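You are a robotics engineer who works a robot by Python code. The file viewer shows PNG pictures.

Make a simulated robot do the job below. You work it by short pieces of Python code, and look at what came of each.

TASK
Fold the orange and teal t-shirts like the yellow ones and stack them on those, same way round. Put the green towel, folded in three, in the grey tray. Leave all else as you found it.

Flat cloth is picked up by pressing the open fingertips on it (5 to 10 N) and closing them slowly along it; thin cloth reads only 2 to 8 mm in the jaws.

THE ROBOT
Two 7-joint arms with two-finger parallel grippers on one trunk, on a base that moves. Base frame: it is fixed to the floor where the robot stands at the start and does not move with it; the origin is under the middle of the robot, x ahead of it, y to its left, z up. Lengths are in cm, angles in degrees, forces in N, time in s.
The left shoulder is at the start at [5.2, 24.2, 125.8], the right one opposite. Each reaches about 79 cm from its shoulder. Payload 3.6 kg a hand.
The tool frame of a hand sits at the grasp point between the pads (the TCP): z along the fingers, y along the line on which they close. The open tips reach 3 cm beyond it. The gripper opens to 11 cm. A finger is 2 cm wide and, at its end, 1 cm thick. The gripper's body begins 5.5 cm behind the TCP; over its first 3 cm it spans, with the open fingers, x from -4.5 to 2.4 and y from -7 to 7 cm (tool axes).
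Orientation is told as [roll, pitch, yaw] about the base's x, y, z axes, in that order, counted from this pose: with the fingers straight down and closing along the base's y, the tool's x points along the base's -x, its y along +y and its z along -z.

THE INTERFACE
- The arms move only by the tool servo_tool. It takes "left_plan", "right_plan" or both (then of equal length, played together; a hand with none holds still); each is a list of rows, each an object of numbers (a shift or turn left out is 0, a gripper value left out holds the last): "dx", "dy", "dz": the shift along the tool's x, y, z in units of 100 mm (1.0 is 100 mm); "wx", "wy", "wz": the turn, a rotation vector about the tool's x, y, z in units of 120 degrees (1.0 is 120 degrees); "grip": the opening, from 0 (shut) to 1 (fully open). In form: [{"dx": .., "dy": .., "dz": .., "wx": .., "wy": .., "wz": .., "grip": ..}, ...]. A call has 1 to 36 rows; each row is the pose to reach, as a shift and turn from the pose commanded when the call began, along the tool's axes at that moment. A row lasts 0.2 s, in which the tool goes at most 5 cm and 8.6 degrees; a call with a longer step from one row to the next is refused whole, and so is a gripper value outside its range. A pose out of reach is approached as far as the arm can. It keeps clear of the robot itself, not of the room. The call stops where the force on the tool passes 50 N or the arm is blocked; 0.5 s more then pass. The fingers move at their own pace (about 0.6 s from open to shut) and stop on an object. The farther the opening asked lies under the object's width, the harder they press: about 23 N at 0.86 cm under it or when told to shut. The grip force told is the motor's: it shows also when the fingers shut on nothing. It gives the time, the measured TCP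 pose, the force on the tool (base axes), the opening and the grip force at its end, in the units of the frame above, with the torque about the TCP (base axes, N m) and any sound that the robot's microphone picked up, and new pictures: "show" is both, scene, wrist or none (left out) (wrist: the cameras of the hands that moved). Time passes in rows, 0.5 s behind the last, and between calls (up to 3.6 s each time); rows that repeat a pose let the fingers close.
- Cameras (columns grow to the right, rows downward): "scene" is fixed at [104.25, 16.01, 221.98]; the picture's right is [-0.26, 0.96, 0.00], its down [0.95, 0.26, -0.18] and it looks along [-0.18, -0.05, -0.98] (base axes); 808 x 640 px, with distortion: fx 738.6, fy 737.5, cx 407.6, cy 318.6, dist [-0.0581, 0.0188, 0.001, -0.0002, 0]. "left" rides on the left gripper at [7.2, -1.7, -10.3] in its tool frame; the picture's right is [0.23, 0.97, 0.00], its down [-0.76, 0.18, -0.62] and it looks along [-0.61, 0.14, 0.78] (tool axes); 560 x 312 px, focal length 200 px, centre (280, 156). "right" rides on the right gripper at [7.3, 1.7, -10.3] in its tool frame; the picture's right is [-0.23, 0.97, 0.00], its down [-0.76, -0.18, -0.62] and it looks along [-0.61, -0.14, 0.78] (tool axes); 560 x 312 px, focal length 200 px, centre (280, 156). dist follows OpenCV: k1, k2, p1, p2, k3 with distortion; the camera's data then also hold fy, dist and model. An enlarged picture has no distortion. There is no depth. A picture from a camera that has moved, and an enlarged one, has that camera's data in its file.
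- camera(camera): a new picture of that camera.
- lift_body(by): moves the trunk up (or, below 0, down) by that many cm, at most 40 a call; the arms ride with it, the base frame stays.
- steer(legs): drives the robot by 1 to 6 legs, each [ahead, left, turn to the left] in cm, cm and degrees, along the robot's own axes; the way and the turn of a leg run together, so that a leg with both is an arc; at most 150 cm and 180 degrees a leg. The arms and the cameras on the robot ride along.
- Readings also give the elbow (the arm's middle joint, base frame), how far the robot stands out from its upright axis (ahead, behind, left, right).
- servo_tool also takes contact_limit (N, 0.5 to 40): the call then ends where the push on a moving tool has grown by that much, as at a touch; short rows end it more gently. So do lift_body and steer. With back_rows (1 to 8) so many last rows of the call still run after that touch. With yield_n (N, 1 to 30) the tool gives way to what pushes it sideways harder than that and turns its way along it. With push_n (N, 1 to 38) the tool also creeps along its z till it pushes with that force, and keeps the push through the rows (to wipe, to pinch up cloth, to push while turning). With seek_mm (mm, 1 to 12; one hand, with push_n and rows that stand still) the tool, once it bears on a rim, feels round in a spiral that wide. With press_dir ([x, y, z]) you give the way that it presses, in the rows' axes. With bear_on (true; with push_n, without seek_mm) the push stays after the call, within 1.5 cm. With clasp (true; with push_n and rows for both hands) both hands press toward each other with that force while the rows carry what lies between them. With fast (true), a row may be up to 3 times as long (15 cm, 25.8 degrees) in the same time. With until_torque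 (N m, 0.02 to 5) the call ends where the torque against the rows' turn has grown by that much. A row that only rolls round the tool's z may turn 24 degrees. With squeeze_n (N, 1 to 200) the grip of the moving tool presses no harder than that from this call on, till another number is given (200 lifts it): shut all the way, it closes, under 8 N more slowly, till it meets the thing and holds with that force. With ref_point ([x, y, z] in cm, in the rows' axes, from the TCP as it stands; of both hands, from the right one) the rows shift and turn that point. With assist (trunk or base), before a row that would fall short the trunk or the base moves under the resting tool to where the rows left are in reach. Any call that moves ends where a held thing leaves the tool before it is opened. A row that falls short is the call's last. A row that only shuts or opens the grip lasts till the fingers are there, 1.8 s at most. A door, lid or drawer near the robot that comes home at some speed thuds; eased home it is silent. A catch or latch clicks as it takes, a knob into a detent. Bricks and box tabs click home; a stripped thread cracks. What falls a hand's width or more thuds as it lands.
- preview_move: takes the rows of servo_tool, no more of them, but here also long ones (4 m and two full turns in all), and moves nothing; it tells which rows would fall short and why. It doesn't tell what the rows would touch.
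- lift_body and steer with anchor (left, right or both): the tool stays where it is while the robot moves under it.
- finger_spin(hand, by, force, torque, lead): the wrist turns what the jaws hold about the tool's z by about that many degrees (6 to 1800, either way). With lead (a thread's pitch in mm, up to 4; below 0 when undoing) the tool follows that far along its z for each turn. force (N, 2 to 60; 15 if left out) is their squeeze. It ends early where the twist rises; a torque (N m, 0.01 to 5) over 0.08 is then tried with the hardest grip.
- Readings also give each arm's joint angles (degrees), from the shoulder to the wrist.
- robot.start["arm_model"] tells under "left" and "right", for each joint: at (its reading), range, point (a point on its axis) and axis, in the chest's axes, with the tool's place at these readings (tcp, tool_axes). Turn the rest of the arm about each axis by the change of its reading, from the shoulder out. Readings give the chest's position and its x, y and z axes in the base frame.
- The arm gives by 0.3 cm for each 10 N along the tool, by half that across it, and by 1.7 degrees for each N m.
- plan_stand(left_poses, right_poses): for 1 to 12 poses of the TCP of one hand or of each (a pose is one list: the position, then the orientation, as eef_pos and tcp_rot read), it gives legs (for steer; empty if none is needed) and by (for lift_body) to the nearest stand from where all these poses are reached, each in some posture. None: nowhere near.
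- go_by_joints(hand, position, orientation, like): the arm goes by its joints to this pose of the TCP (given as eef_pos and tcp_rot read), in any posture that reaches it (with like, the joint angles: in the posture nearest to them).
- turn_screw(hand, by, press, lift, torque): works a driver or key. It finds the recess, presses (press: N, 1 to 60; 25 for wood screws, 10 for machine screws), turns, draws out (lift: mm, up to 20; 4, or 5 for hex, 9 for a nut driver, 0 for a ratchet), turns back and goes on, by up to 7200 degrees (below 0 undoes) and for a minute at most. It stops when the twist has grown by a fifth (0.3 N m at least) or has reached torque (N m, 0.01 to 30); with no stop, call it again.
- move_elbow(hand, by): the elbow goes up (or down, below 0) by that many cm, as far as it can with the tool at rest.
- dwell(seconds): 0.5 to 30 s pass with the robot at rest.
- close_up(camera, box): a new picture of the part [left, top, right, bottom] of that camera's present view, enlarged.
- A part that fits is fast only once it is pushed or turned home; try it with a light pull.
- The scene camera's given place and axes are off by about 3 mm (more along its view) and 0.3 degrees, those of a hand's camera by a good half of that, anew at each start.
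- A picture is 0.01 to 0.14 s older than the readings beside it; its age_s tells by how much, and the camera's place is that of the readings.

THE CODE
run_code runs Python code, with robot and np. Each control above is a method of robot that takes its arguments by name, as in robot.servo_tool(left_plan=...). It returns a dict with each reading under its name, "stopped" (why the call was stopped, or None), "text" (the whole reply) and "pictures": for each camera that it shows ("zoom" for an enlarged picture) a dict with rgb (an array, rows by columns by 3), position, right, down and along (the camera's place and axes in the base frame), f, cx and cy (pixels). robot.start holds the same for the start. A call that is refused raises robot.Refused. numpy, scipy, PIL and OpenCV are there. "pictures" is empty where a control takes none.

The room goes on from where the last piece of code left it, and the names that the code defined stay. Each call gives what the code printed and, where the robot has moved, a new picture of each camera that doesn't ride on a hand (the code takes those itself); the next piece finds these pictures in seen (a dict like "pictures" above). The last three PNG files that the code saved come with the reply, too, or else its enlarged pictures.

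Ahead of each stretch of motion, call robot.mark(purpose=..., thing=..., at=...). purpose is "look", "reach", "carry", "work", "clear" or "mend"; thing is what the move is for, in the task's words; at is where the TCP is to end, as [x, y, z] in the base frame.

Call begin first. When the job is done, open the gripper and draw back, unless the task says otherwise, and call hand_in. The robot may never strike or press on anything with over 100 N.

Request:
begin()

```text
The code runs in /workdir/runs/start0.
time: 0.0
left_eef_pos: [43.79, 44.51, 106.58]
left_tcp_rot: [0.3, 0.4, 7.2]
left_contact_force: [0.0, 0.0, 0.0]
left_moment: [0.0, 0.0, 0.0]
left_opening: 10.99
left_grip_force: 0.1
left_joint angles: [61.0, 70.4, -47.3, 98.5, 125.9, -127.5, 75.6]
left_elbow: [16.7, 52.8, 120.39]
right_eef_pos: [39.43, 7.61, 100.97]
right_tcp_rot: [0.0, 0.0, 7.3]
right_contact_force: [0.0, 0.0, 0.0]
right_moment: [0.0, 0.0, 0.0]
right_opening: 10.99
right_grip_force: 0.0
right_joint angles: [98.7, -1.9, -104.5, 88.8, -112.6, 90.0, -124.1]
right_elbow: [36.29, -20.3, 127.0]
trunk travel left (down, up): [-37.3, 39.0]
robot x, y, heading: [0.28, -0.2, -0.1]
stands out: [50.0, 27.0, 60.0, 30.0]
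chest position: [3.29, 0.02, 125.94]
chest axes: [[0.9959, 0.0, -0.0906], [0.0, 1.0, -0.0002], [0.0906, 0.0002, 0.9959]]
at 0 s; pictures: scene
```

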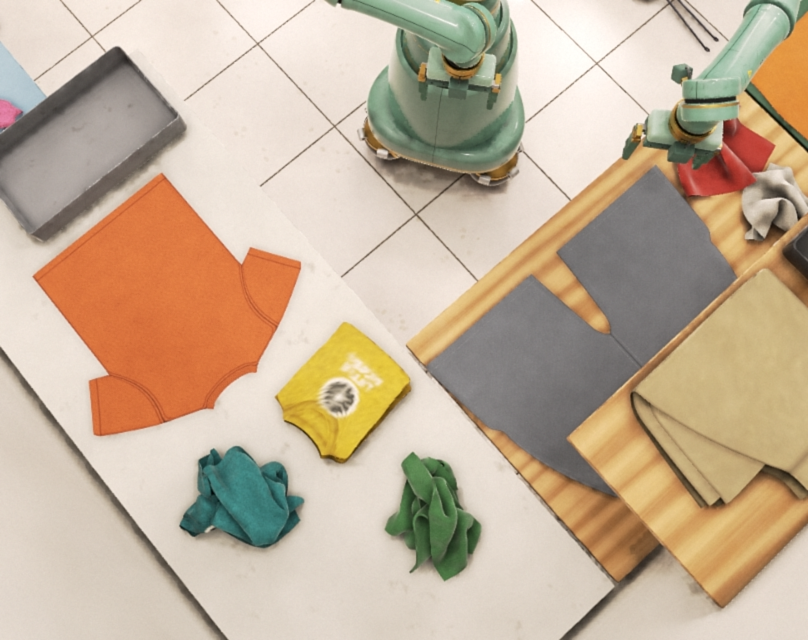

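```python
print(robot.start.keys())
for k,v in robot.start.items():
    if k not in('pictures','text'): print(k,v)
p=robot.start['pictures']
for k in p: print(k,{a:b for a,b in p[k].items() if a!='rgb'})
from PIL import Image
r=robot.close_up(camera='scene',box=[260,305,430,475]); Image.fromarray(r['pictures']['zoom']['rgb']).save('y.png')
print(r['text'])
r=robot.close_up(camera='scene',box=[160,420,330,570]); Image.fromarray(r['pictures']['zoom']['rgb']).save('t.png')
r=robot.close_up(camera='scene',box=[360,430,510,590]); Image.fromarray(r['pictures']['zoom']['rgb']).save('g.png')
```

```text
dict_keys(['stopped', 'text', 'time', 'left_eef_pos', 'left_tcp_rot', 'left_contact_force', 'left_moment', 'left_opening', 'left_grip_force', 'left_joint angles', 'left_elbow', 'right_eef_pos', 'right_tcp_rot', 'right_contact_force', 'right_moment', 'right_opening', 'right_grip_force', 'right_joint angles', 'right_elbow', 'trunk travel left (down, up)', 'robot x, y, heading', 'stands out', 'chest position', 'chest axes', 'pictures', 'arm_model'])
stopped None
time 0.0
left_eef_pos [43.79, 44.51, 106.58]
left_tcp_rot [0.3, 0.4, 7.2]
left_contact_force [0.0, 0.0, 0.0]
left_moment [0.0, 0.0, 0.0]
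left_opening 10.99
left_grip_force 0.1
left_joint angles [61.0, 70.4, -47.3, 98.5, 125.9, -127.5, 75.6]
left_elbow [16.7, 52.8, 120.39]
right_eef_pos [39.43, 7.61, 100.97]
right_tcp_rot [0.0, 0.0, 7.3]
right_contact_force [0.0, 0.0, 0.0]
right_moment [0.0, 0.0, 0.0]
right_opening 10.99
right_grip_force 0.0
right_joint angles [98.7, -1.9, -104.5, 88.8, -112.6, 90.0, -124.1]
right_elbow [36.29, -20.3, 127.0]
trunk travel left (down, up) [-37.3, 39.0]
robot x, y, heading [0.28, -0.2, -0.1]
stands out [50.0, 27.0, 60.0, 30.0]
chest position [3.29, 0.02, 125.94]
chest axes [[0.9959, 0.0, -0.0906], [0.0, 1.0, -0.0002], [0.0906, 0.0002, 0.9959]]
arm_model {'left': {'at': [61.0, 70.42, -47.33, 98.55, 125.89, -127.45, 75.57], 'range': [[-66.0, 170.0], [-23.0, 147.0], [-147.0, 147.0], [2.0, 144.0], [-164.0, 164.0], [-164.0, 164.0], [-172.0, 172.0]], 'point': [[1.94, 17.34, 0.03], [1.94, 24.14, 0.03], [4.68, 32.96, -1.49], [13.81, 52.82, -4.28], [23.17, 51.89, -2.07], [40.42, 44.38, 3.39], [40.88, 44.4, -2.09]], 'axis': [[0.0, -1.0, -0.0002], [0.4844, -0.0002, 0.8749], [-0.2932, -0.9422, 0.1621], [0.2025, -0.2269, -0.9526], [-0.8804, 0.3838, -0.2785], [-0.844, -0.3209, 0.4299], [-0.0834, -0.0044, 0.9965]], 'slides': [False, False, False, False, False, False, False], 'tcp': [42.0, 44.46, -15.55], 'tool_axes': [[-0.9887, -0.1247, -0.0833], [-0.1246, 0.9922, -0.0061], [0.0834, 0.0044, -0.9965]]}, 'right': {'at': [98.75, -1.87, -104.47, 88.81, -112.61, 90.0, -124.14], 'range': [[-66.0, 170.0], [-23.0, 147.0], [-147.0, 147.0], [2.0, 144.0], [-164.0, 164.0], [-164.0, 164.0], [-172.0, 172.0]], 'point': [[1.94, -17.4, 0.02], [1.94, -24.2, 0.02], [11.18, -23.9, 1.44], [32.78, -20.36, 4.04], [35.91, -11.4, 2.21], [36.44, 7.56, -2.65], [36.95, 7.56, -8.13]], 'axis': [[0.0, -1.0, -0.0002], [0.1525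, 0.0002, -0.9883], [0.9878, 0.0327, 0.1524], [-0.1558, 0.2495, 0.9558], [0.0273, 0.9683, -0.2484], [-0.7238, 0.3912, -0.5684], [0.0912, 0.0003, -0.9958]], 'slides': [False, False, False, False, False, False, False], 'tcp': [38.18, 7.57, -21.57], 'tool_axes': [[-0.9878, -0.127, -0.0905], [-0.1265, 0.9919, -0.0113], [0.0912, 0.0003, -0.9958]]}}
scene {'position': array([104.25,  16.01, 221.98]), 'right': array([-0.264 ,  0.9645,  0.    ]), 'down': array([ 0.9479,  0.2594, -0.1848]), 'along': array([-0.1783, -0.0488, -0.9828]), 'f': 738.6, 'cx': 407.6, 'cy': 318.6, 'fy': 737.5, 'dist': array([-0.0581,  0.0188,  0.001 , -0.0002,  0.    ]), 'model': 'radial', 'age_s': 0.083}
right {'position': array([ 31.98,   8.44, 111.27]), 'right': array([0.1011, 0.9949, 0.0017]), 'down': array([ 0.7779, -0.0802,  0.6232]), 'along': array([ 0.6201, -0.0617, -0.7821]), 'f': 199.8, 'cx': 280.0, 'cy': 156.0, 'age_s': 0.031}
left {'position': array([ 36.8 ,  41.9 , 116.95]), 'right': array([-0.3474,  0.9377,  0.0079]), 'down': array([0.7381, 0.2684, 0.6191]), 'along': array([ 0.5784,  0.2209, -0.7853]), 'f': 199.8, 'cx': 280.0, 'cy': 156.0, 'age_s': 0.04}
3.75 times; it has an f, cx and cy of its own
at 0 s; pictures: y.png, t.png, g.png
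```

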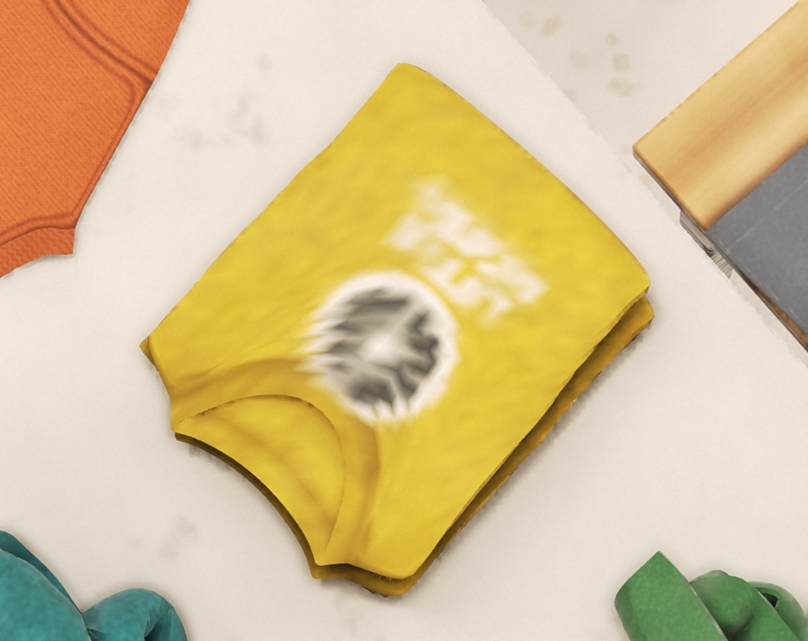

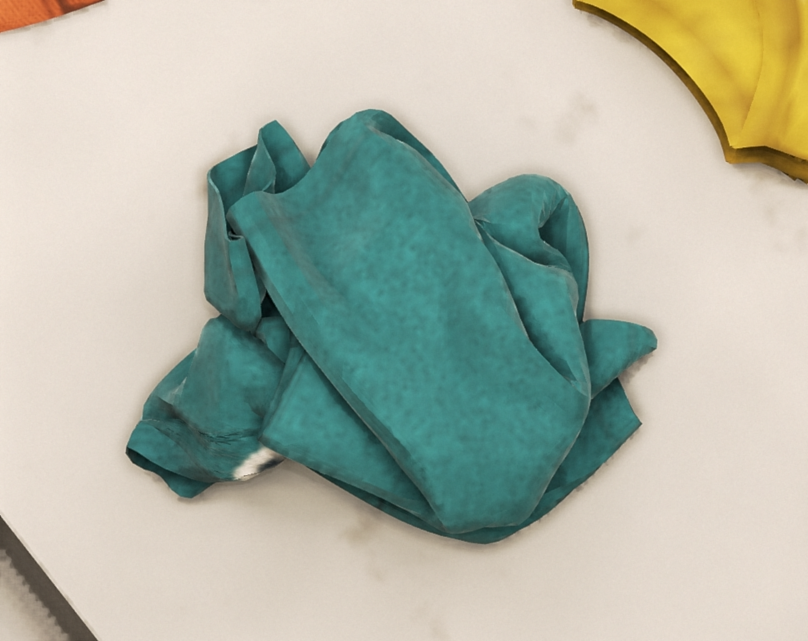

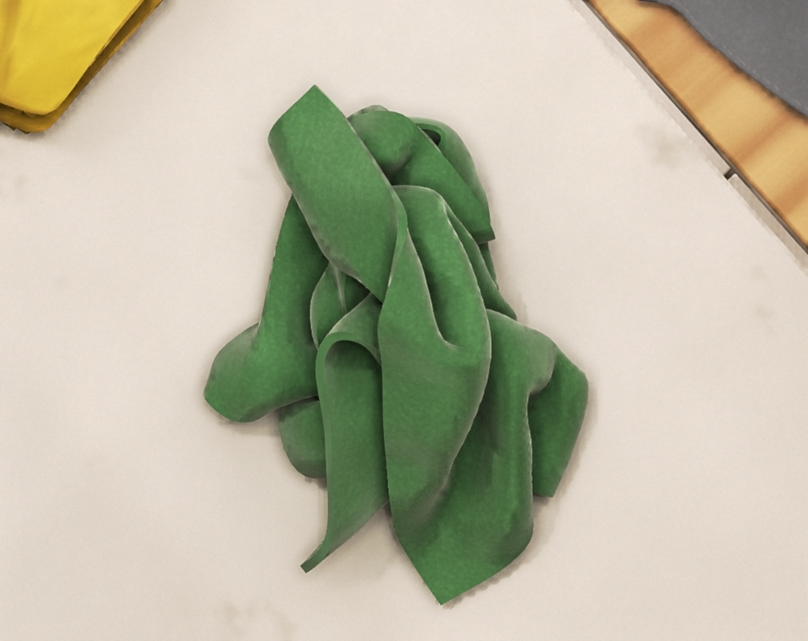

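```python
l=robot.start['pictures']['left']['rgb']; r_=robot.start['pictures']['right']['rgb']
im=np.vstack([l,r_]); Image.fromarray(im).resize((1120,1248),Image.LANCZOS).save('h.png')
r=robot.close_up(camera='scene',box=[10,160,330,450]); Image.fromarray(r['pictures']['zoom']['rgb']).save('o.png')
r=robot.close_up(camera='scene',box=[0,20,250,260]); Image.fromarray(r['pictures']['zoom']['rgb']).save('tr.png')
```

```text
at 0 s; pictures: h.png, o.png, tr.png
```

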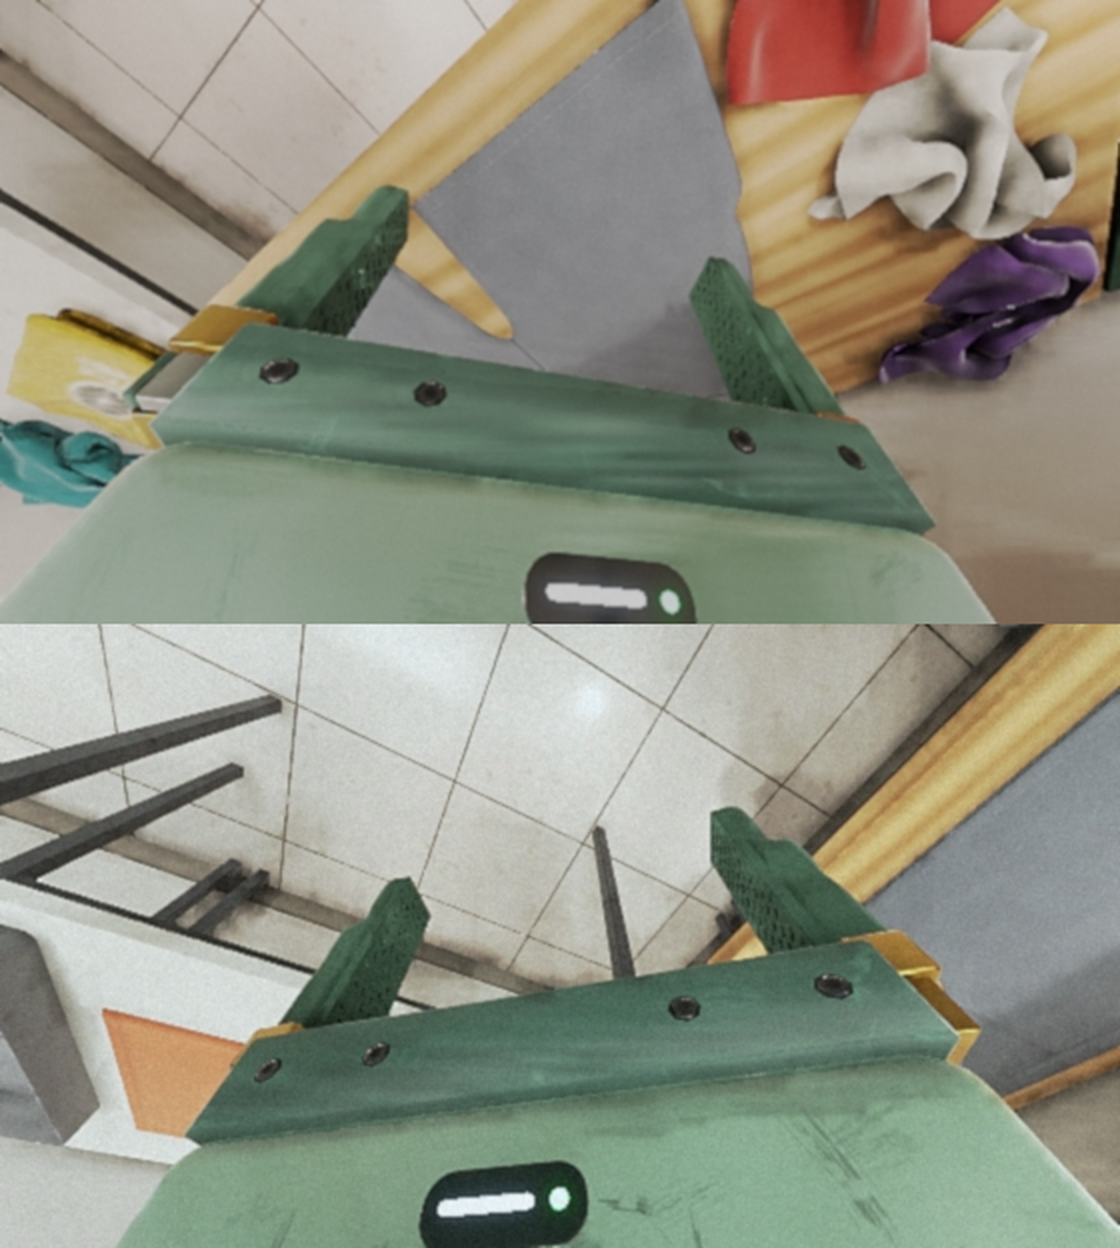

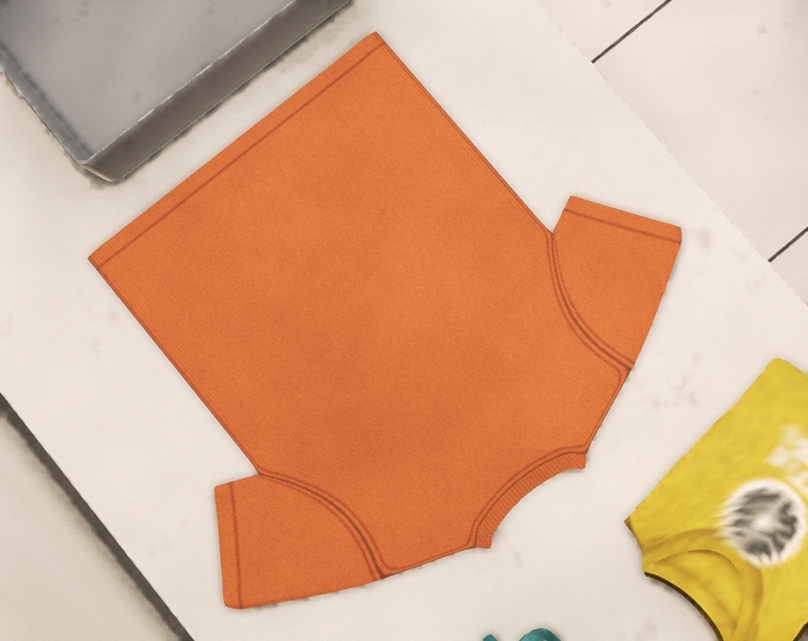

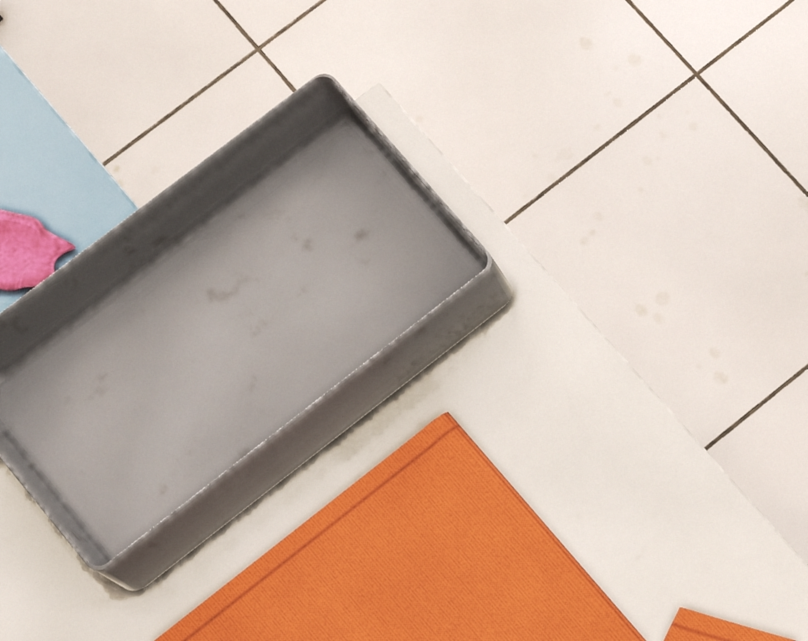

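```python
import cv2
from PIL import ImageDraw
def ray(c,u,v):
    fx=c['f']; fy=c.get('fy',fx)
    if 'dist' in c and c['dist'] is not None:
        K=np.array([[fx,0,c['cx']],[0,fy,c['cy']],[0,0,1]])
        x,y=cv2.undistortPoints(np.array([[[u,v]]],float),K,np.array(c['dist'],float))[0,0]
    else: x,y=(u-c['cx'])/fx,(v-c['cy'])/fy
    d=np.array(c['along'])+x*np.array(c['right'])+y*np.array(c['down'])
    return np.array(c['position'],float),d/np.linalg.norm(d)
def onz(c,u,v,z):
    o,d=ray(c,u,v); return o+d*(z-o[2])/d[2]
def tri(*rs):
    A=np.zeros((3,3));b=np.zeros(3)
    for o,d in rs:
        M=np.eye(3)-np.outer(d,d);A+=M;b+=M@o
    p=np.linalg.solve(A,b)
    return p,[np.linalg.norm(np.cross(p-o,d)) for o,d in rs]
def proj(c,P):
    P=np.asarray(P,float)-np.array(c['position'])
    z=P@np.array(c['along']);x=P@np.array(c['right'])/z;y=P@np.array(c['down'])/z
    if 'dist' in c and c['dist'] is not None:
        k1,k2,p1,p2,k3=c['dist'];r2=x*x+y*y;f=1+k1*r2+k2*r2**2+k3*r2**3
        x,y=x*f+2*p1*x*y+p2*(r2+2*x*x),y*f+p1*(r2+2*y*y)+2*p2*x*y
    return np.stack([c['f']*x+c['cx'],c.get('fy',c['f'])*y+c['cy']],-1)
S0=robot.start['pictures']['scene'];L0=robot.start['pictures']['left'];R0=robot.start['pictures']['right']
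print(tri(ray(S0,162,174),ray(R0,51.5,192.5)))
print(tri(ray(S0,34,276),ray(R0,68,252)))
print('grey',tri(ray(S0,557,251),ray(L0,206,103)), tri(ray(S0,608,333),ray(L0,256,169)))
print('yel',tri(ray(S0,345,322),ray(L0,14,158)))
print('tray',tri(ray(S0,186,127),ray(R0,19,155)))
```

```text
(array([ 62.32096545, -47.88688573,  79.897565  ]), [np.float64(0.35440772508240137), np.float64(0.3544077250824024)])
(array([ 89.56848074, -66.09962856,  79.76302812]), [np.float64(0.3712060084883701), np.float64(0.37120600848838575)])
grey (array([57.06815447, 34.13605381, 79.23577682]), [np.float64(0.06448985921120291), np.float64(0.06448985921120702)]) (array([70.67542503, 48.02195411, 79.06225272]), [np.float64(0.2605543295078374), np.float64(0.26055432950783597)])
yel (array([82.60268975, -2.53393107, 82.5152131 ]), [np.float64(0.2510739191981202), np.float64(0.2510739191981044)])
tray (array([ 51.40749596, -46.25632421,  79.64991138]), [np.float64(0.03411088261930489), np.float64(0.03411088261929249)])
at 0 s; pictures: none, as the robot has not moved
```

```python
ZT=79.7
for n,uv in dict(far1=(0,348),far2=(222,637),near1=(187,99),near2=(261,186),near3=(341,275),near4=(407,345),near5=(617,582),end=(560,638),cornerR=(118,47),
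  hemN=(162,174),hemF=(34,276),slN1=(249,248),slN2=(301,262),slF1=(89,380),slF2=(94,436),neckN=(257,371),neckF=(213,408),pitN=(242,265),pitF=(108,374),woodcorner=(407,345),wood2=(645,147)).items():
    print(n,onz(S0,*uv,ZT).round(1))
for n,uv in dict(y1=(345,322),y2=(410,380),y3=(341,460),y4=(277,398)).items(): print(n,onz(S0,*uv,82.5).round(1))
```

```text
far1 [105.4 -67.2  79.7]
far2 [144.8  -8.2  79.7]
near1 [ 45.3 -48.1  79.7]
near2 [ 59.8 -27.1  79.7]
near3 [73.4 -6.1 79.7]
near4 [83.5 10.2 79.7]
near5 [116.2  59.6  79.7]
end [128.6  51.6  79.7]
cornerR [ 37.6 -66.6  79.7]
hemN [ 62.5 -47.7  79.7]
hemF [ 89.8 -65.8  79.7]
slN1 [ 72.9 -25.5  79.7]
slN2 [ 73.  -14.6  79.7]
slF1 [106.6 -47.8  79.7]
slF2 [116.5 -43.2  79.7]
neckN [ 96.1 -16.5  79.7]
neckF [105.2 -22.6  79.7]
pitN [ 76.6 -25.8  79.7]
pitF [104.5 -44.5  79.7]
woodcorner [83.5 10.2 79.7]
wood2 [30.5 46.8 79.7]
y1 [82.8 -2.3 82.5]
y2 [90.2 12.6 82.5]
y3 [108.    4.2  82.5]
y4 [100.2 -10.7  82.5]
at 0 s; pictures: none, as the robot has not moved
```

```python
TH=np.radians(-33.4)
RT=np.array([[np.cos(TH),-np.sin(TH),0],[np.sin(TH),np.cos(TH),0],[0,0,1]])  # table->base
def T2B(p): return np.asarray(p,float)@RT.T
def B2T(p): return np.asarray(p,float)@RT
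def rect(c,X0,X1,Y0,Y1,z=None,s=8,grid=10,name='r.png',pts=None):
    # picture: up = +X (away from the robot), left = +Y
    z=ZT if z is None else z
    H=int((X1-X0)*s);W=int((Y1-Y0)*s)
    xs=X1-(np.arange(H)+.5)/s; ys=Y1-(np.arange(W)+.5)/s
    P=np.stack(np.broadcast_arrays(xs[:,None],ys[None,:],np.full((H,W),z)),-1)
    uv=proj(c,T2B(P)).astype(np.float32)
    im=cv2.remap(c['rgb'],uv[...,0],uv[...,1],cv2.INTER_CUBIC)
    raw=im.copy()
    I=Image.fromarray(im).convert('RGBA');O=Image.new('RGBA',I.size);d=ImageDraw.Draw(O)
    if grid:
        for x in np.arange(np.ceil(X0/grid)*grid,X1,grid):
            d.line([(0,(X1-x)*s),(W,(X1-x)*s)],fill=(0,0,255,70));d.text((2,(X1-x)*s-11),'%g'%x,fill=(0,0,160,255))
        for y in np.arange(np.ceil(Y0/grid)*grid,Y1,grid):
            d.line([((Y1-y)*s,0),((Y1-y)*s,H)],fill=(0,0,255,70));d.text(((Y1-y)*s+2,2),'%g'%y,fill=(0,0,160,255))
    if pts is not None:
        for p in pts:
            u,v=(Y1-p[1])*s,(X1-p[0])*s; d.ellipse([u-3,v-3,u+3,v+3],fill=(255,0,255,255))
    if name: Image.alpha_composite(I,O).convert('RGB').save(name)
    return raw
rect(S0,-20,135,-50,125,s=7);
for n,uv in dict(far1=(0,348),far2=(222,637),near1=(187,99),near2=(261,186),near3=(341,275),near4=(407,345),near5=(617,582),end=(560,638),cornerR=(118,47),
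  hemN=(162,174),hemF=(34,276),slN1=(249,248),slN2=(301,262),slF1=(89,380),slF2=(94,436),neckN=(257,371),neckF=(213,408),pitN=(242,265),pitF=(108,374),woodcorner=(407,345),wood2=(645,147)).items():
    print(n,B2T(onz(S0,*uv,ZT)).round(1))
for n,uv in dict(y1=(345,322),y2=(410,380),y3=(341,460),y4=(277,398)).items(): print(n,B2T(onz(S0,*uv,82.5)).round(1))
```

```text
far1 [125.    1.9  79.7]
far2 [125.4  72.9  79.7]
near1 [ 64.3 -15.2  79.7]
near2 [64.8 10.2 79.7]
near3 [64.7 35.3 79.7]
near4 [64.1 54.5 79.7]
near5 [ 64.2 113.7  79.7]
end [ 78.9 113.9  79.7]
cornerR [ 68.  -34.9  79.7]
hemN [78.5 -5.4 79.7]
hemF [111.2  -5.5  79.7]
slN1 [74.9 18.9 79.7]
slN2 [68.9 28.  79.7]
slF1 [115.3  18.8  79.7]
slF2 [121.   28.1  79.7]
neckN [89.3 39.2 79.7]
neckF [100.3  39.1  79.7]
pitN [78.2 20.7 79.7]
pitF [111.7  20.3  79.7]
woodcorner [64.1 54.5 79.7]
wood2 [-0.3 55.9 79.7]
y1 [70.4 43.6 82.5]
y2 [68.4 60.2 82.5]
y3 [87.9 63.  82.5]
y4 [89.5 46.2 82.5]
at 0 s; pictures: r.png
```

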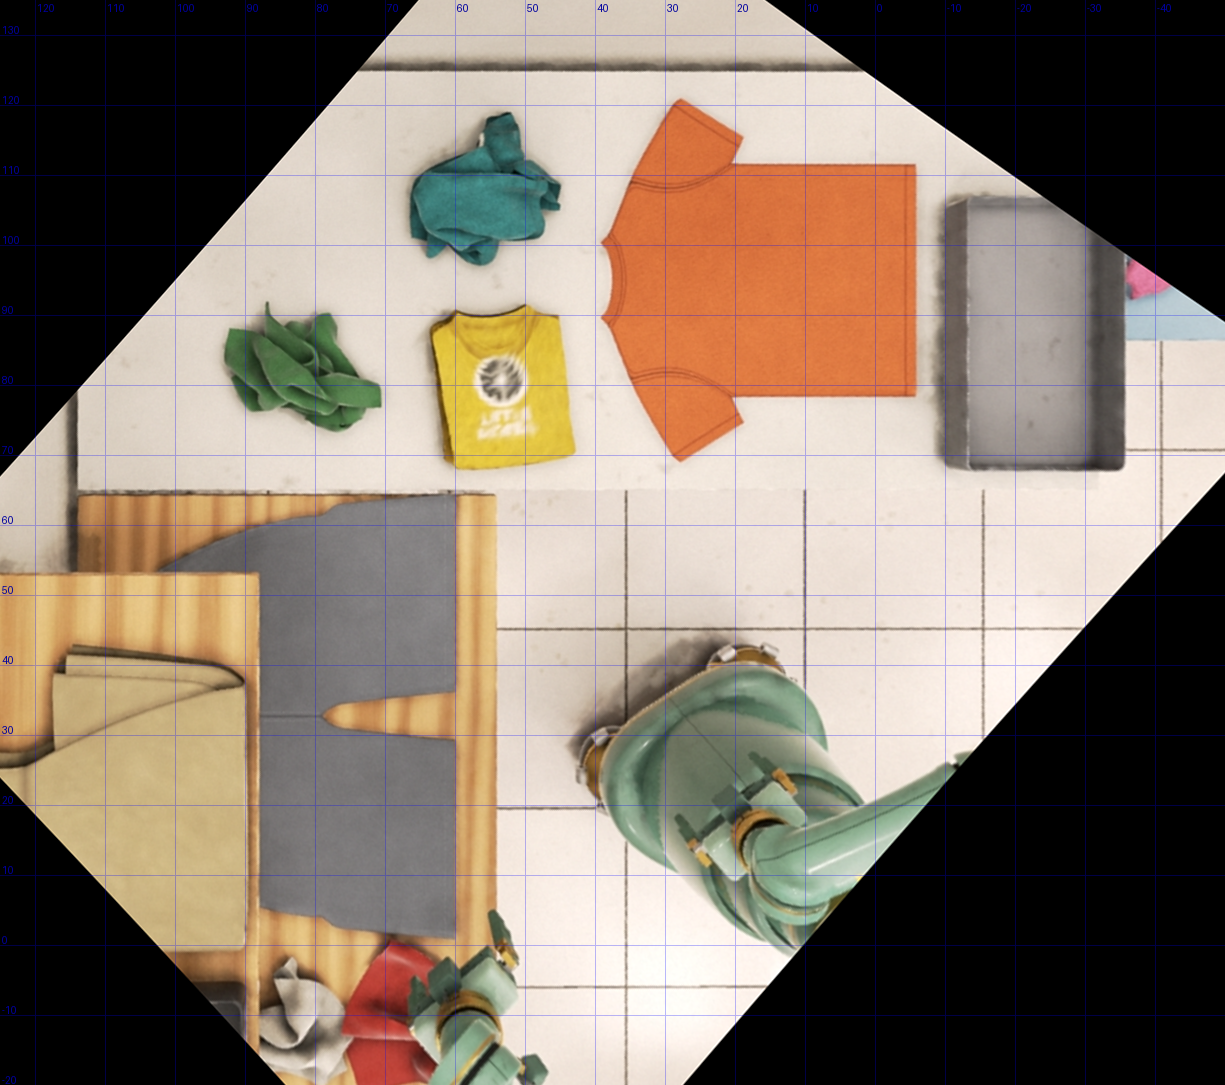

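```python
from scipy.spatial.transform import Rotation as Rot
R0t=np.diag([-1.,1,-1])
def rpy2R(r): return Rot.from_euler('xyz',r,degrees=True).as_matrix()@R0t
def R2rpy(R): return Rot.from_matrix(R@R0t.T).as_euler('xyz',degrees=True)
def poseT(p,yaw=0,pitch=0,roll=0):
    R=RT@rpy2R([roll,pitch,yaw]); return list(T2B(p).round(2))+list(R2rpy(R).round(2))
for L,Rr in [([[118,26,82.7],[72,26,82.7]],[[110,-3,82.7],[80,-3,82.7]]),
             ([[110,26,82.7],[72,26,82.7]],[[105,-3,82.7],[80,-3,82.7]]),
             ([[100,26,82.7]],[[100,-3,82.7]]),
             ([[82,80,82.7]],None),([[105,55,82.7]],None)]:
    kw=dict(left_poses=[[float(x) for x in poseT(p)] for p in L])
    if Rr: kw['right_poses']=[[float(x) for x in poseT(p)] for p in Rr]
    r=robot.plan_stand(**kw); print({k:v for k,v in r.items() if k!='pictures'})
r=robot.close_up(camera='scene',box=[320,0,570,200]); Image.fromarray(r['pictures']['zoom']['rgb']).save('b.png')
```

```text
{'stopped': None, 'text': 'legs: None\nby: None', 'legs': None, 'by': None}
{'stopped': None, 'text': 'legs: None\nby: None', 'legs': None, 'by': None}
{'stopped': None, 'text': 'legs: [[45.0, -30.0, 0.0], [0.0, 0.0, -15.0]]\nby: -10.0', 'legs': [[45.0, -30.0, 0.0], [0.0, 0.0, -15.0]], 'by': -10.0}
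{'stopped': None, 'text': 'legs: [[52.5, 0.0, 0.0]]\nby: -20.0', 'legs': [[52.5, 0.0, 0.0]], 'by': -20.0}
{'stopped': None, 'text': 'legs: [[60.0, -7.5, 0.0], [0.0, 0.0, -30.0]]\nby: -10.0', 'legs': [[60.0, -7.5, 0.0], [0.0, 0.0, -30.0]], 'by': -10.0}
at 0 s; pictures: scene, b.png
```

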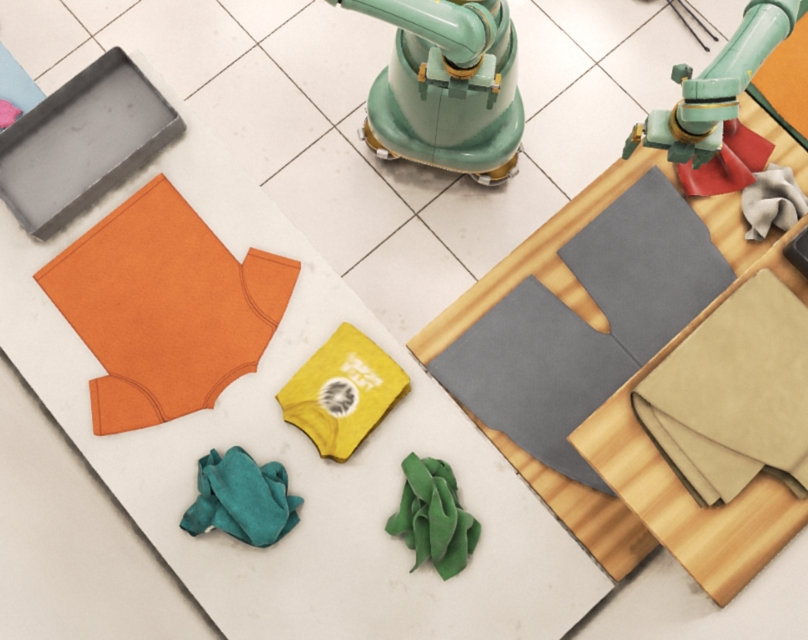

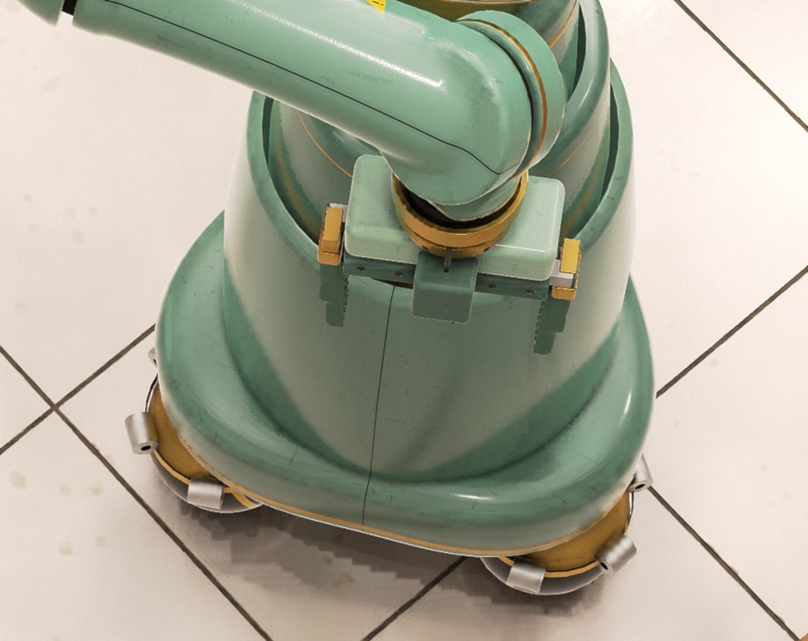

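```python
Z=r['pictures']['zoom']
def ony(c,u,v,y):
    o,d=ray(c,u,v); return o+d*(y-o[1])/d[1]
for uv in [(394,287),(383,380),(372,470),(368,500),(363,525)]: print(uv,ony(Z,*uv,-0.2).round(1))
for uv in [(128,420),(205,508),(525,592),(636,548),(650,470),(560,585)]: print(uv,onz(Z,*uv,6).round(1))
for z in (30,40,50,60,70): print(z,onz(Z,394,287,z).round(1),onz(Z,247,130,z).round(1),onz(Z,634,160,z).round(1))
AM=robot.start['arm_model']
def fk(h,q,full=False):
    m=AM[h]; R=np.eye(3); t=np.zeros(3); pts=[];axs=[]
    for i in range(7):
        a=np.array(m['axis'][i]);a=a/np.linalg.norm(a);p=np.array(m['point'][i])
        pts.append(R@p+t);axs.append(R@a)
        Ri=Rot.from_rotvec(a*np.radians(q[i]-m['at'][i])).as_matrix()
        t=R@(p-Ri@p)+t; R=R@Ri
    P=R@np.array(m['tcp'])+t; A=R@np.array(m['tool_axes']).T
    return (P,A,np.array(pts),np.array(axs)) if full else (P,A)
st=robot.start
C=np.array(st['chest axes']).T; cp=np.array(st['chest position'])
for h in('left','right'):
    P,A,pts,axs=fk(h,st[h+'_joint angles'],True); print(cp+C@P,R2rpy(C@A),st[h+'_eef_pos']); print((cp+pts@C.T).round(1))
    P,A,pts,axs=fk(h,[0]*7,True); print(P.round(1),A.round(2),pts.round(1),axs.round(2),sep='\n')
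```

```text
(394, 287) [10.8 -0.2 45.1]
(383, 380) [12.  -0.2 30.5]
(372, 470) [13.5 -0.2 14.5]
(368, 500) [14.2 -0.2  9.1]
(363, 525) [15.8 -0.2  6.5]
(128, 420) [ 11.  -25.7   6. ]
(205, 508) [ 18.  -15.8   6. ]
(525, 592) [18.1 16.9  6. ]
(636, 548) [10.8 26.4  6. ]
(650, 470) [ 2.4 25.8  6. ]
(560, 585) [16.5 20.1  6. ]
30 [ 2.8 -1.6 30. ] [ -8.6 -18.4  30. ] [-15.   16.2  30. ]
40 [ 8.1 -0.7 40. ] [ -2.7 -16.6  40. ] [-8.8 16.2 40. ]
50 [13.4  0.2 50. ] [  3.2 -14.8  50. ] [-2.6 16.2 50. ]
60 [18.7  1.2 60. ] [  9. -13.  60.] [ 3.7 16.2 60. ]
70 [23.9  2.1 70. ] [ 14.9 -11.2  70. ] [ 9.9 16.2 70. ]
[ 43.72003907  44.49484018 106.64728024] [0.2951411  0.38274391 7.2034725 ] [43.79, 44.51, 106.58]
[[  5.2  17.4 125.8]
 [  5.2  24.2 125.8]
 [  7.8  33.  124. ]
 [ 16.7  52.8 120.4]
 [ 26.2  51.9 121.8]
 [ 43.9  44.4 125.7]
 [ 43.8  44.4 120.2]]
[  2.   24.2 -79. ]
[[-1.  0.  0.]
 [ 0.  1.  0.]
 [-0.  0. -1.]]
[[  1.9  17.3   0. ]
 [  1.9  24.1   0. ]
 [  1.9  24.1  -9.3]
 [  4.9  24.1 -31.2]
 [  2.   24.1 -40.4]
 [  2.   24.2 -60. ]
 [  2.   24.2 -65.5]]
[[ 0.   -1.   -0.  ]
 [ 1.   -0.    0.  ]
 [-0.   -0.    1.  ]
 [-0.   -1.   -0.  ]
 [-0.   -0.    1.  ]
 [-0.   -0.87  0.5 ]
 [-0.   -0.    1.  ]]
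[ 39.32505772   7.58846103 100.95146996] [-0.02276495  0.02462344  7.27270437] [39.43, 7.61, 100.97]
[[  5.2 -17.4 125.8]
 [  5.2 -24.2 125.8]
 [ 14.6 -23.9 126.4]
 [ 36.3 -20.3 127. ]
 [ 39.2 -11.4 124.9]
 [ 39.3   7.6 120. ]
 [ 39.3   7.6 114.4]]
[  2.  -24.2 -79. ]
[[-1.  0.  0.]
 [ 0.  1.  0.]
 [-0.  0. -1.]]
[[  1.9 -17.4   0. ]
 [  1.9 -24.2   0. ]
 [  1.9 -24.2  -9.3]
 [  4.9 -24.2 -31.2]
 [  2.  -24.2 -40.4]
 [  2.  -24.2 -60. ]
 [  2.  -24.2 -65.5]]
[[ 0.   -1.   -0.  ]
 [-1.    0.   -0.  ]
 [ 0.    0.   -1.  ]
 [-0.   -1.   -0.  ]
 [ 0.    0.   -1.  ]
 [ 0.   -0.87 -0.5 ]
 [ 0.    0.   -1.  ]]
at 0 s; pictures: none, as the robot has not moved
```

```python
for z in (100,110,120,130,140): print(z,B2T(onz(S0,722,605,z)).round(1),B2T(onz(S0,567,438,z)).round(1),B2T(onz(S0,808,226,z)).round(1))
# trunk kinematics hints from previews
def rows_to(hand,st,targets):
    P0=np.array(st[hand+'_eef_pos']);A0=rpy2R(st[hand+'_tcp_rot']);rows=[]
    for P,A in targets:
        d=A0.T@(np.array(P)-P0)/10; w=Rot.from_matrix(A0.T@A).as_rotvec(degrees=True)/120
        rows.append(dict(dx=d[0],dy=d[1],dz=d[2],wx=w[0],wy=w[1],wz=w[2]))
    return rows
for x in (60,65,70,75,80,85,90):
    r=robot.preview_move(left_plan=rows_to('left',st,[([x,20,82.7],rpy2R([0,0,0]))])); print(x,r['text'])
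```

```text
100 [ 56.1 121.4 100. ] [ 56.6  85.7 100. ] [ -0.6  87.4 100. ]
110 [ 57.9 117.3 110. ] [ 58.4  84.5 110. ] [  5.9  86.  110. ]
120 [ 59.7 113.1 120. ] [ 60.2  83.2 120. ] [ 12.3  84.6 120. ]
130 [ 61.5 108.9 130. ] [ 61.9  82.  130. ] [ 18.8  83.3 130. ]
140 [ 63.4 104.8 140. ] [ 63.7  80.8 140. ] [ 25.3  81.9 140. ]
60 every row is in reach
65 left hand would fall short: row 1 (row 1: the arm is stretched; short by 5.7 cm and 1.0 degrees; the last pose is in reach with the trunk moved by -15.0 cm; with assist the robot looks for a place from which the rows are in reach)
70 left hand would fall short: row 1 (row 1: the arm is stretched; short by 11.6 cm and 2.0 degrees; the last pose is in reach with the trunk moved by -25.0 cm; with assist the robot looks for a place from which the rows are in reach)
75 left hand would fall short: row 1 (row 1: the arm is stretched; short by 17.2 cm and 2.0 degrees; the last pose is in reach with the trunk moved by -30.0 cm; with assist the robot looks for a place from which the rows are in reach)
80 left hand would fall short: row 1 (row 1: the arm is stretched; short by 22.5 cm and 3.0 degrees; no clear posture reaches the last pose from here; it does with the base 10.0 cm ahead and 0.0 to the left and the trunk moved by -30.0; with assist the robot looks for a place from which the rows are in reach)
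85 left hand would fall short: row 1 (row 1: the arm is stretched; short by 27.5 cm and 3.0 degrees; no clear posture reaches the last pose from here; it does with the base 20.0 cm ahead and 0.0 to the left and the trunk moved by -15.0; with assist the robot looks for a place from which the rows are in reach)
90 left hand would fall short: row 1 (row 1: the arm is stretched; short by 32.5 cm and 4.0 degrees; no clear posture reaches the last pose from here; it does with the base 20.0 cm ahead and 0.0 to the left and the trunk moved by -30.0; with assist the robot looks for a place from which the rows are in reach)
at 0 s; pictures: scene
```

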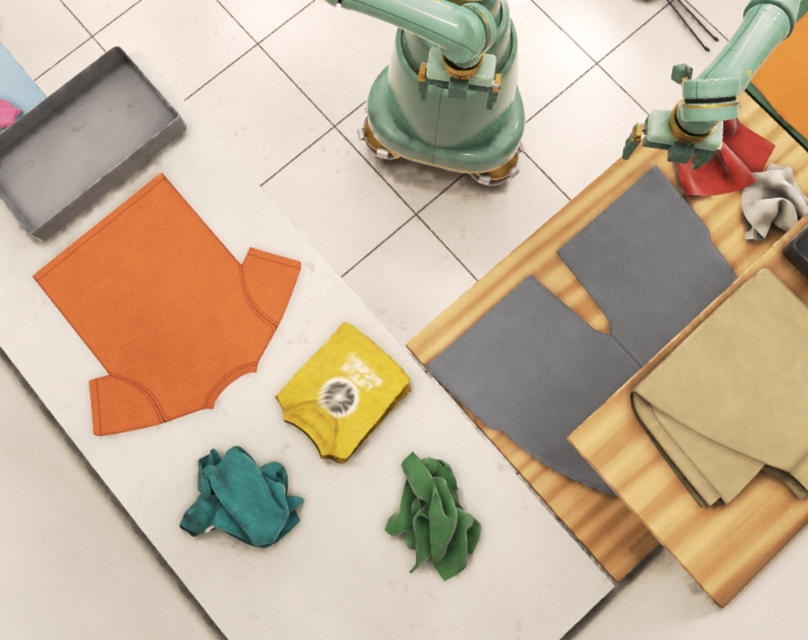

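```python
ST=dict(robot.start)
def upd(r):
    for k,v in r.items():
        if k not in('pictures',): ST[k]=v
    return r
def baseT():
    x,y,h=ST['robot x, y, heading']; p=B2T([x,y,0]); return np.array([p[0],p[1],h-np.degrees(TH)])
def leg_to(X,Y,H):
    b=baseT(); th=np.radians(H-b[2]); d=np.array([X,Y])-b[:2]
    a=-np.radians(b[2])-th/2; v=np.array([[np.cos(a),-np.sin(a)],[np.sin(a),np.cos(a)]])@d
    if abs(th)>1e-4: v=v/(np.sin(th/2)/(th/2))
    return [float(v[0]),float(v[1]),float(np.degrees(th))]
def mark(p,t,atT): robot.mark(purpose=p,thing=t,at=[float(x) for x in T2B(atT).round(1)])
lg=leg_to(42,13,0); print(lg)
mark('reach','orange t-shirt',[81,20,101])
r=upd(robot.steer(legs=[lg])); print(r['text']); print(baseT())
```

```text
[44.25841039894651, 0.5392940880629015, -33.3]
time: 5.7
left_eef_pos: [104.07, 0.74, 106.57]
left_tcp_rot: [0.3, 0.5, -26.2]
left_contact_force: [0.0, -0.1, -0.1]
left_moment: [0.0, 0.0, 0.0]
left_opening: 10.99
left_grip_force: 0.1
left_joint angles: [61.0, 70.4, -47.4, 98.5, 125.9, -127.5, 75.6]
left_elbow: [86.0, 22.59, 120.41]
right_eef_pos: [80.13, -27.66, 100.96]
right_tcp_rot: [0.0, 0.0, -26.1]
right_contact_force: [-0.1, -0.1, 0.1]
right_moment: [0.01, -0.02, 0.0]
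right_opening: 10.99
right_grip_force: 0.1
right_joint angles: [98.8, -1.9, -104.5, 88.8, -112.6, 90.0, -124.2]
right_elbow: [62.19, -49.29, 126.98]
trunk travel left (down, up): [-37.3, 39.0]
robot x, y, heading: [42.89, -12.28, -33.2]
stands out: [50.0, 30.0, 60.0, 30.0]
chest position: [45.8, -14.12, 125.93]
chest axes: [[0.8318, -0.5477, -0.0908], [0.5499, 0.8352, -0.0002], [0.0759, -0.0498, 0.9959]]
[42.56652834 13.35818718  0.2       ]
at 6 s; pictures: scene
```

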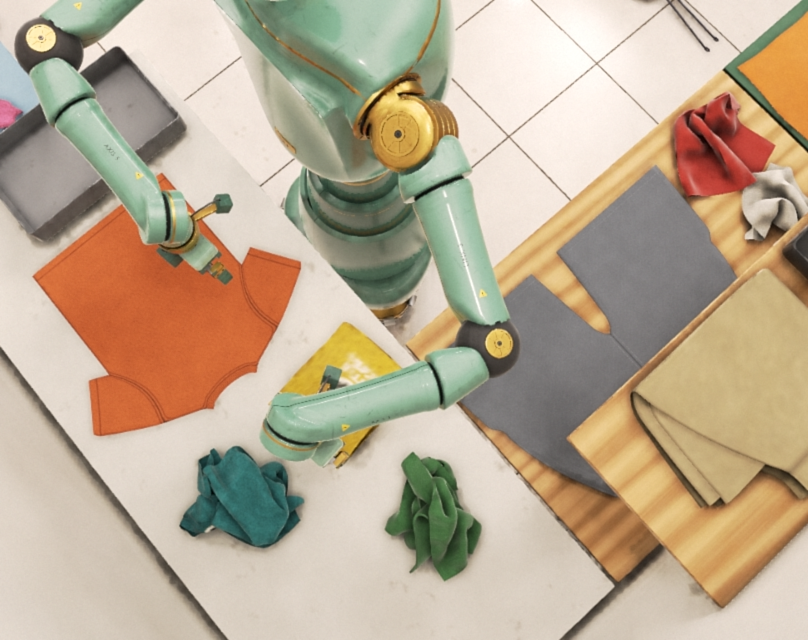

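```python
def cam(n): return robot.camera(camera=n)['pictures'][n]
def zoom(n,box,name=None):
    z=robot.close_up(camera=n,box=[int(b) for b in box])['pictures']['zoom']
    if name: Image.fromarray(z['rgb']).save(name)
    return z
def hands(name='h.png',which=('left','right')):
    cs=[cam(w) for w in which]; im=np.vstack([c['rgb'] for c in cs]); Image.fromarray(im).resize((im.shape[1]*2,im.shape[0]*2),Image.LANCZOS).save(name); return cs
L1,R1=hands()
z=zoom('scene',[200,0,520,330],'b.png')
```

```text
at 6 s; pictures: h.png, b.png
```

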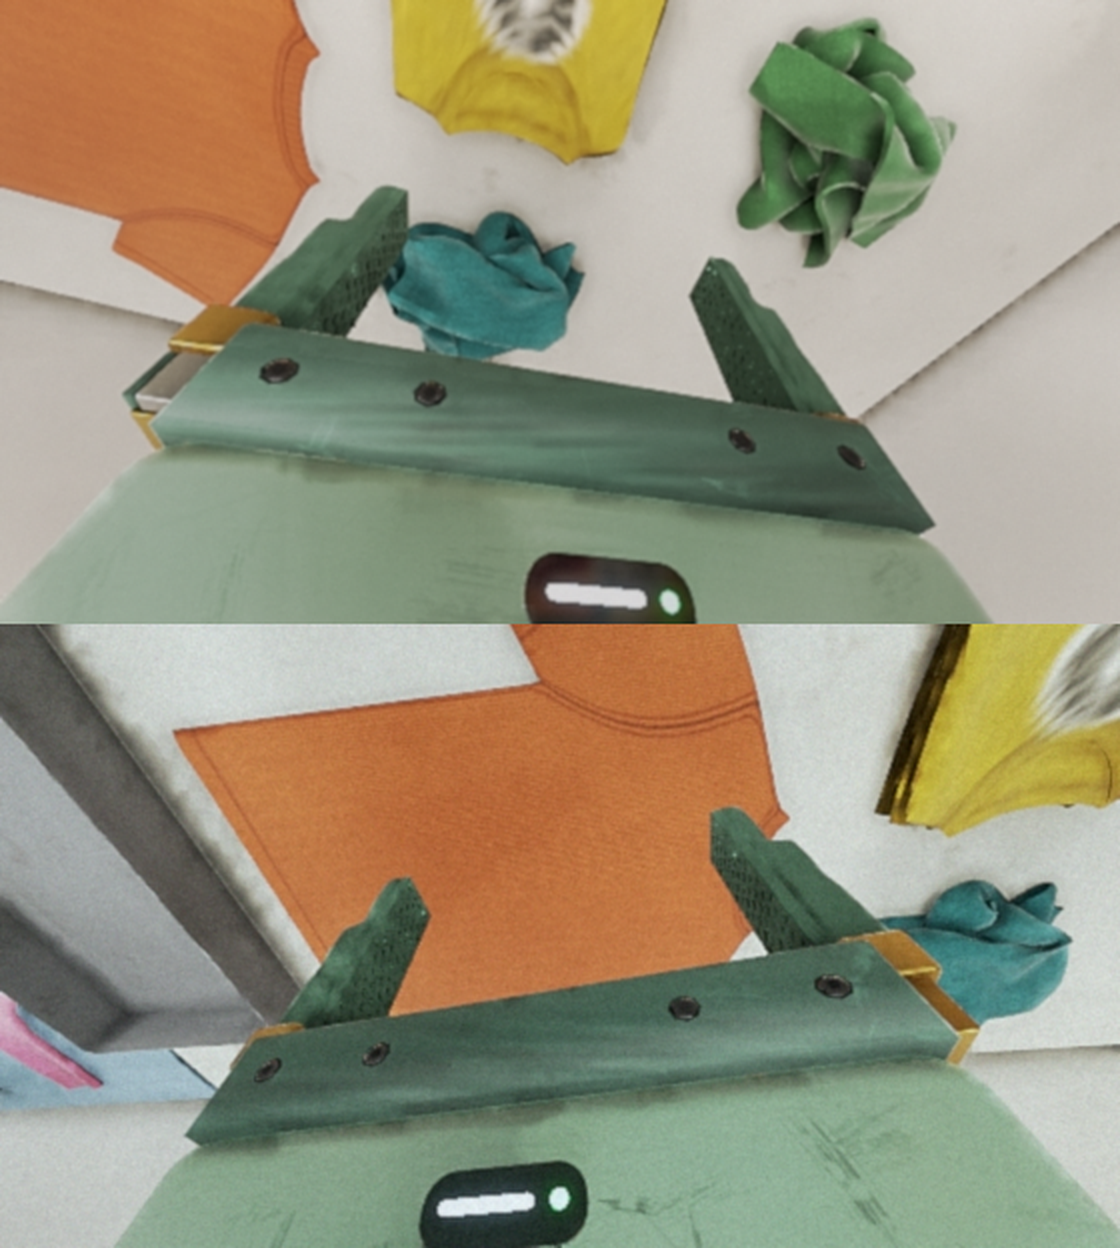

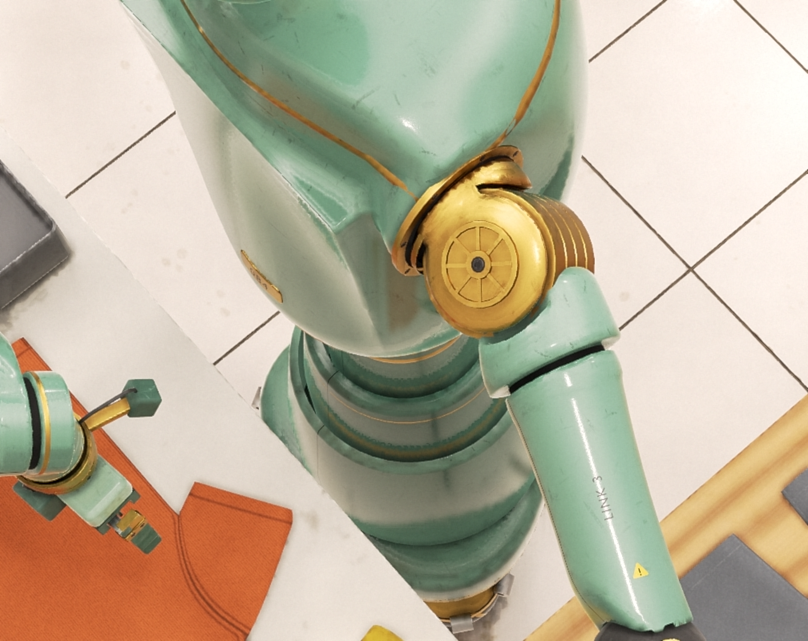

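```python
def show(n,*rs):
    p,e=tri(*rs); print(n,B2T(p).round(2),np.round(e,2))
show('hemN',ray(S0,162.5,173.5),ray(R1,87,53.5))
show('pitN',ray(S0,242,265),ray(R1,270,29))
show('neckN',ray(S0,257,371.5),ray(R1,394,97))
show('neckN L',ray(S0,257,371.5),ray(L1,160,26.5))
show('neckF L',ray(S0,213.5,408),ray(L1,160,90))
show('slF1 L',ray(S0,89.5,380),ray(L1,56.5,123.5))
show('y4 L',ray(S0,276.5,397),ray(L1,197.5,46.5))
show('yneck L',ray(S0,285,419.5),ray(L1,224,67))
show('yneck2 L',ray(S0,323,455),ray(L1,285,82))
for n,c,uv in [('hemN',R1,(87,53.5)),('pit',R1,(270,29)),('neckN',R1,(394,97)),('neckN',L1,(160,26.5)),('neckF',L1,(160,90))]: print(n,B2T(onz(c,*uv,79.7)).round(1))
z=zoom('right',[400,0,560,130],'a.png')
z=zoom('left',[180,0,350,100],'b.png')
```

```text
hemN [78.13 -4.35 81.8 ] [0.2 0.2]
pitN [78.11 20.06 77.89] [0.07 0.07]
neckN [89.37 39.2  79.53] [0.03 0.03]
neckN L [89.3  39.04 79.3 ] [0.15 0.15]
neckF L [100.27  38.87  78.87] [0.12 0.12]
slF1 L [115.26  18.56  79.12] [0.12 0.12]
y4 L [89.4  45.71 81.88] [0.23 0.23]
yneck L [91.04 50.01 81.36] [0.17 0.17]
yneck2 L [89.74 60.14 81.99] [0.14 0.14]
hemN [78.2 -6.3 79.7]
pit [77.9 20.2 79.7]
neckN [89.3 39.1 79.7]
neckN [89.1 39.1 79.7]
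neckF [99.8 39.1 79.7]
at 6 s; pictures: a.png, b.png
```

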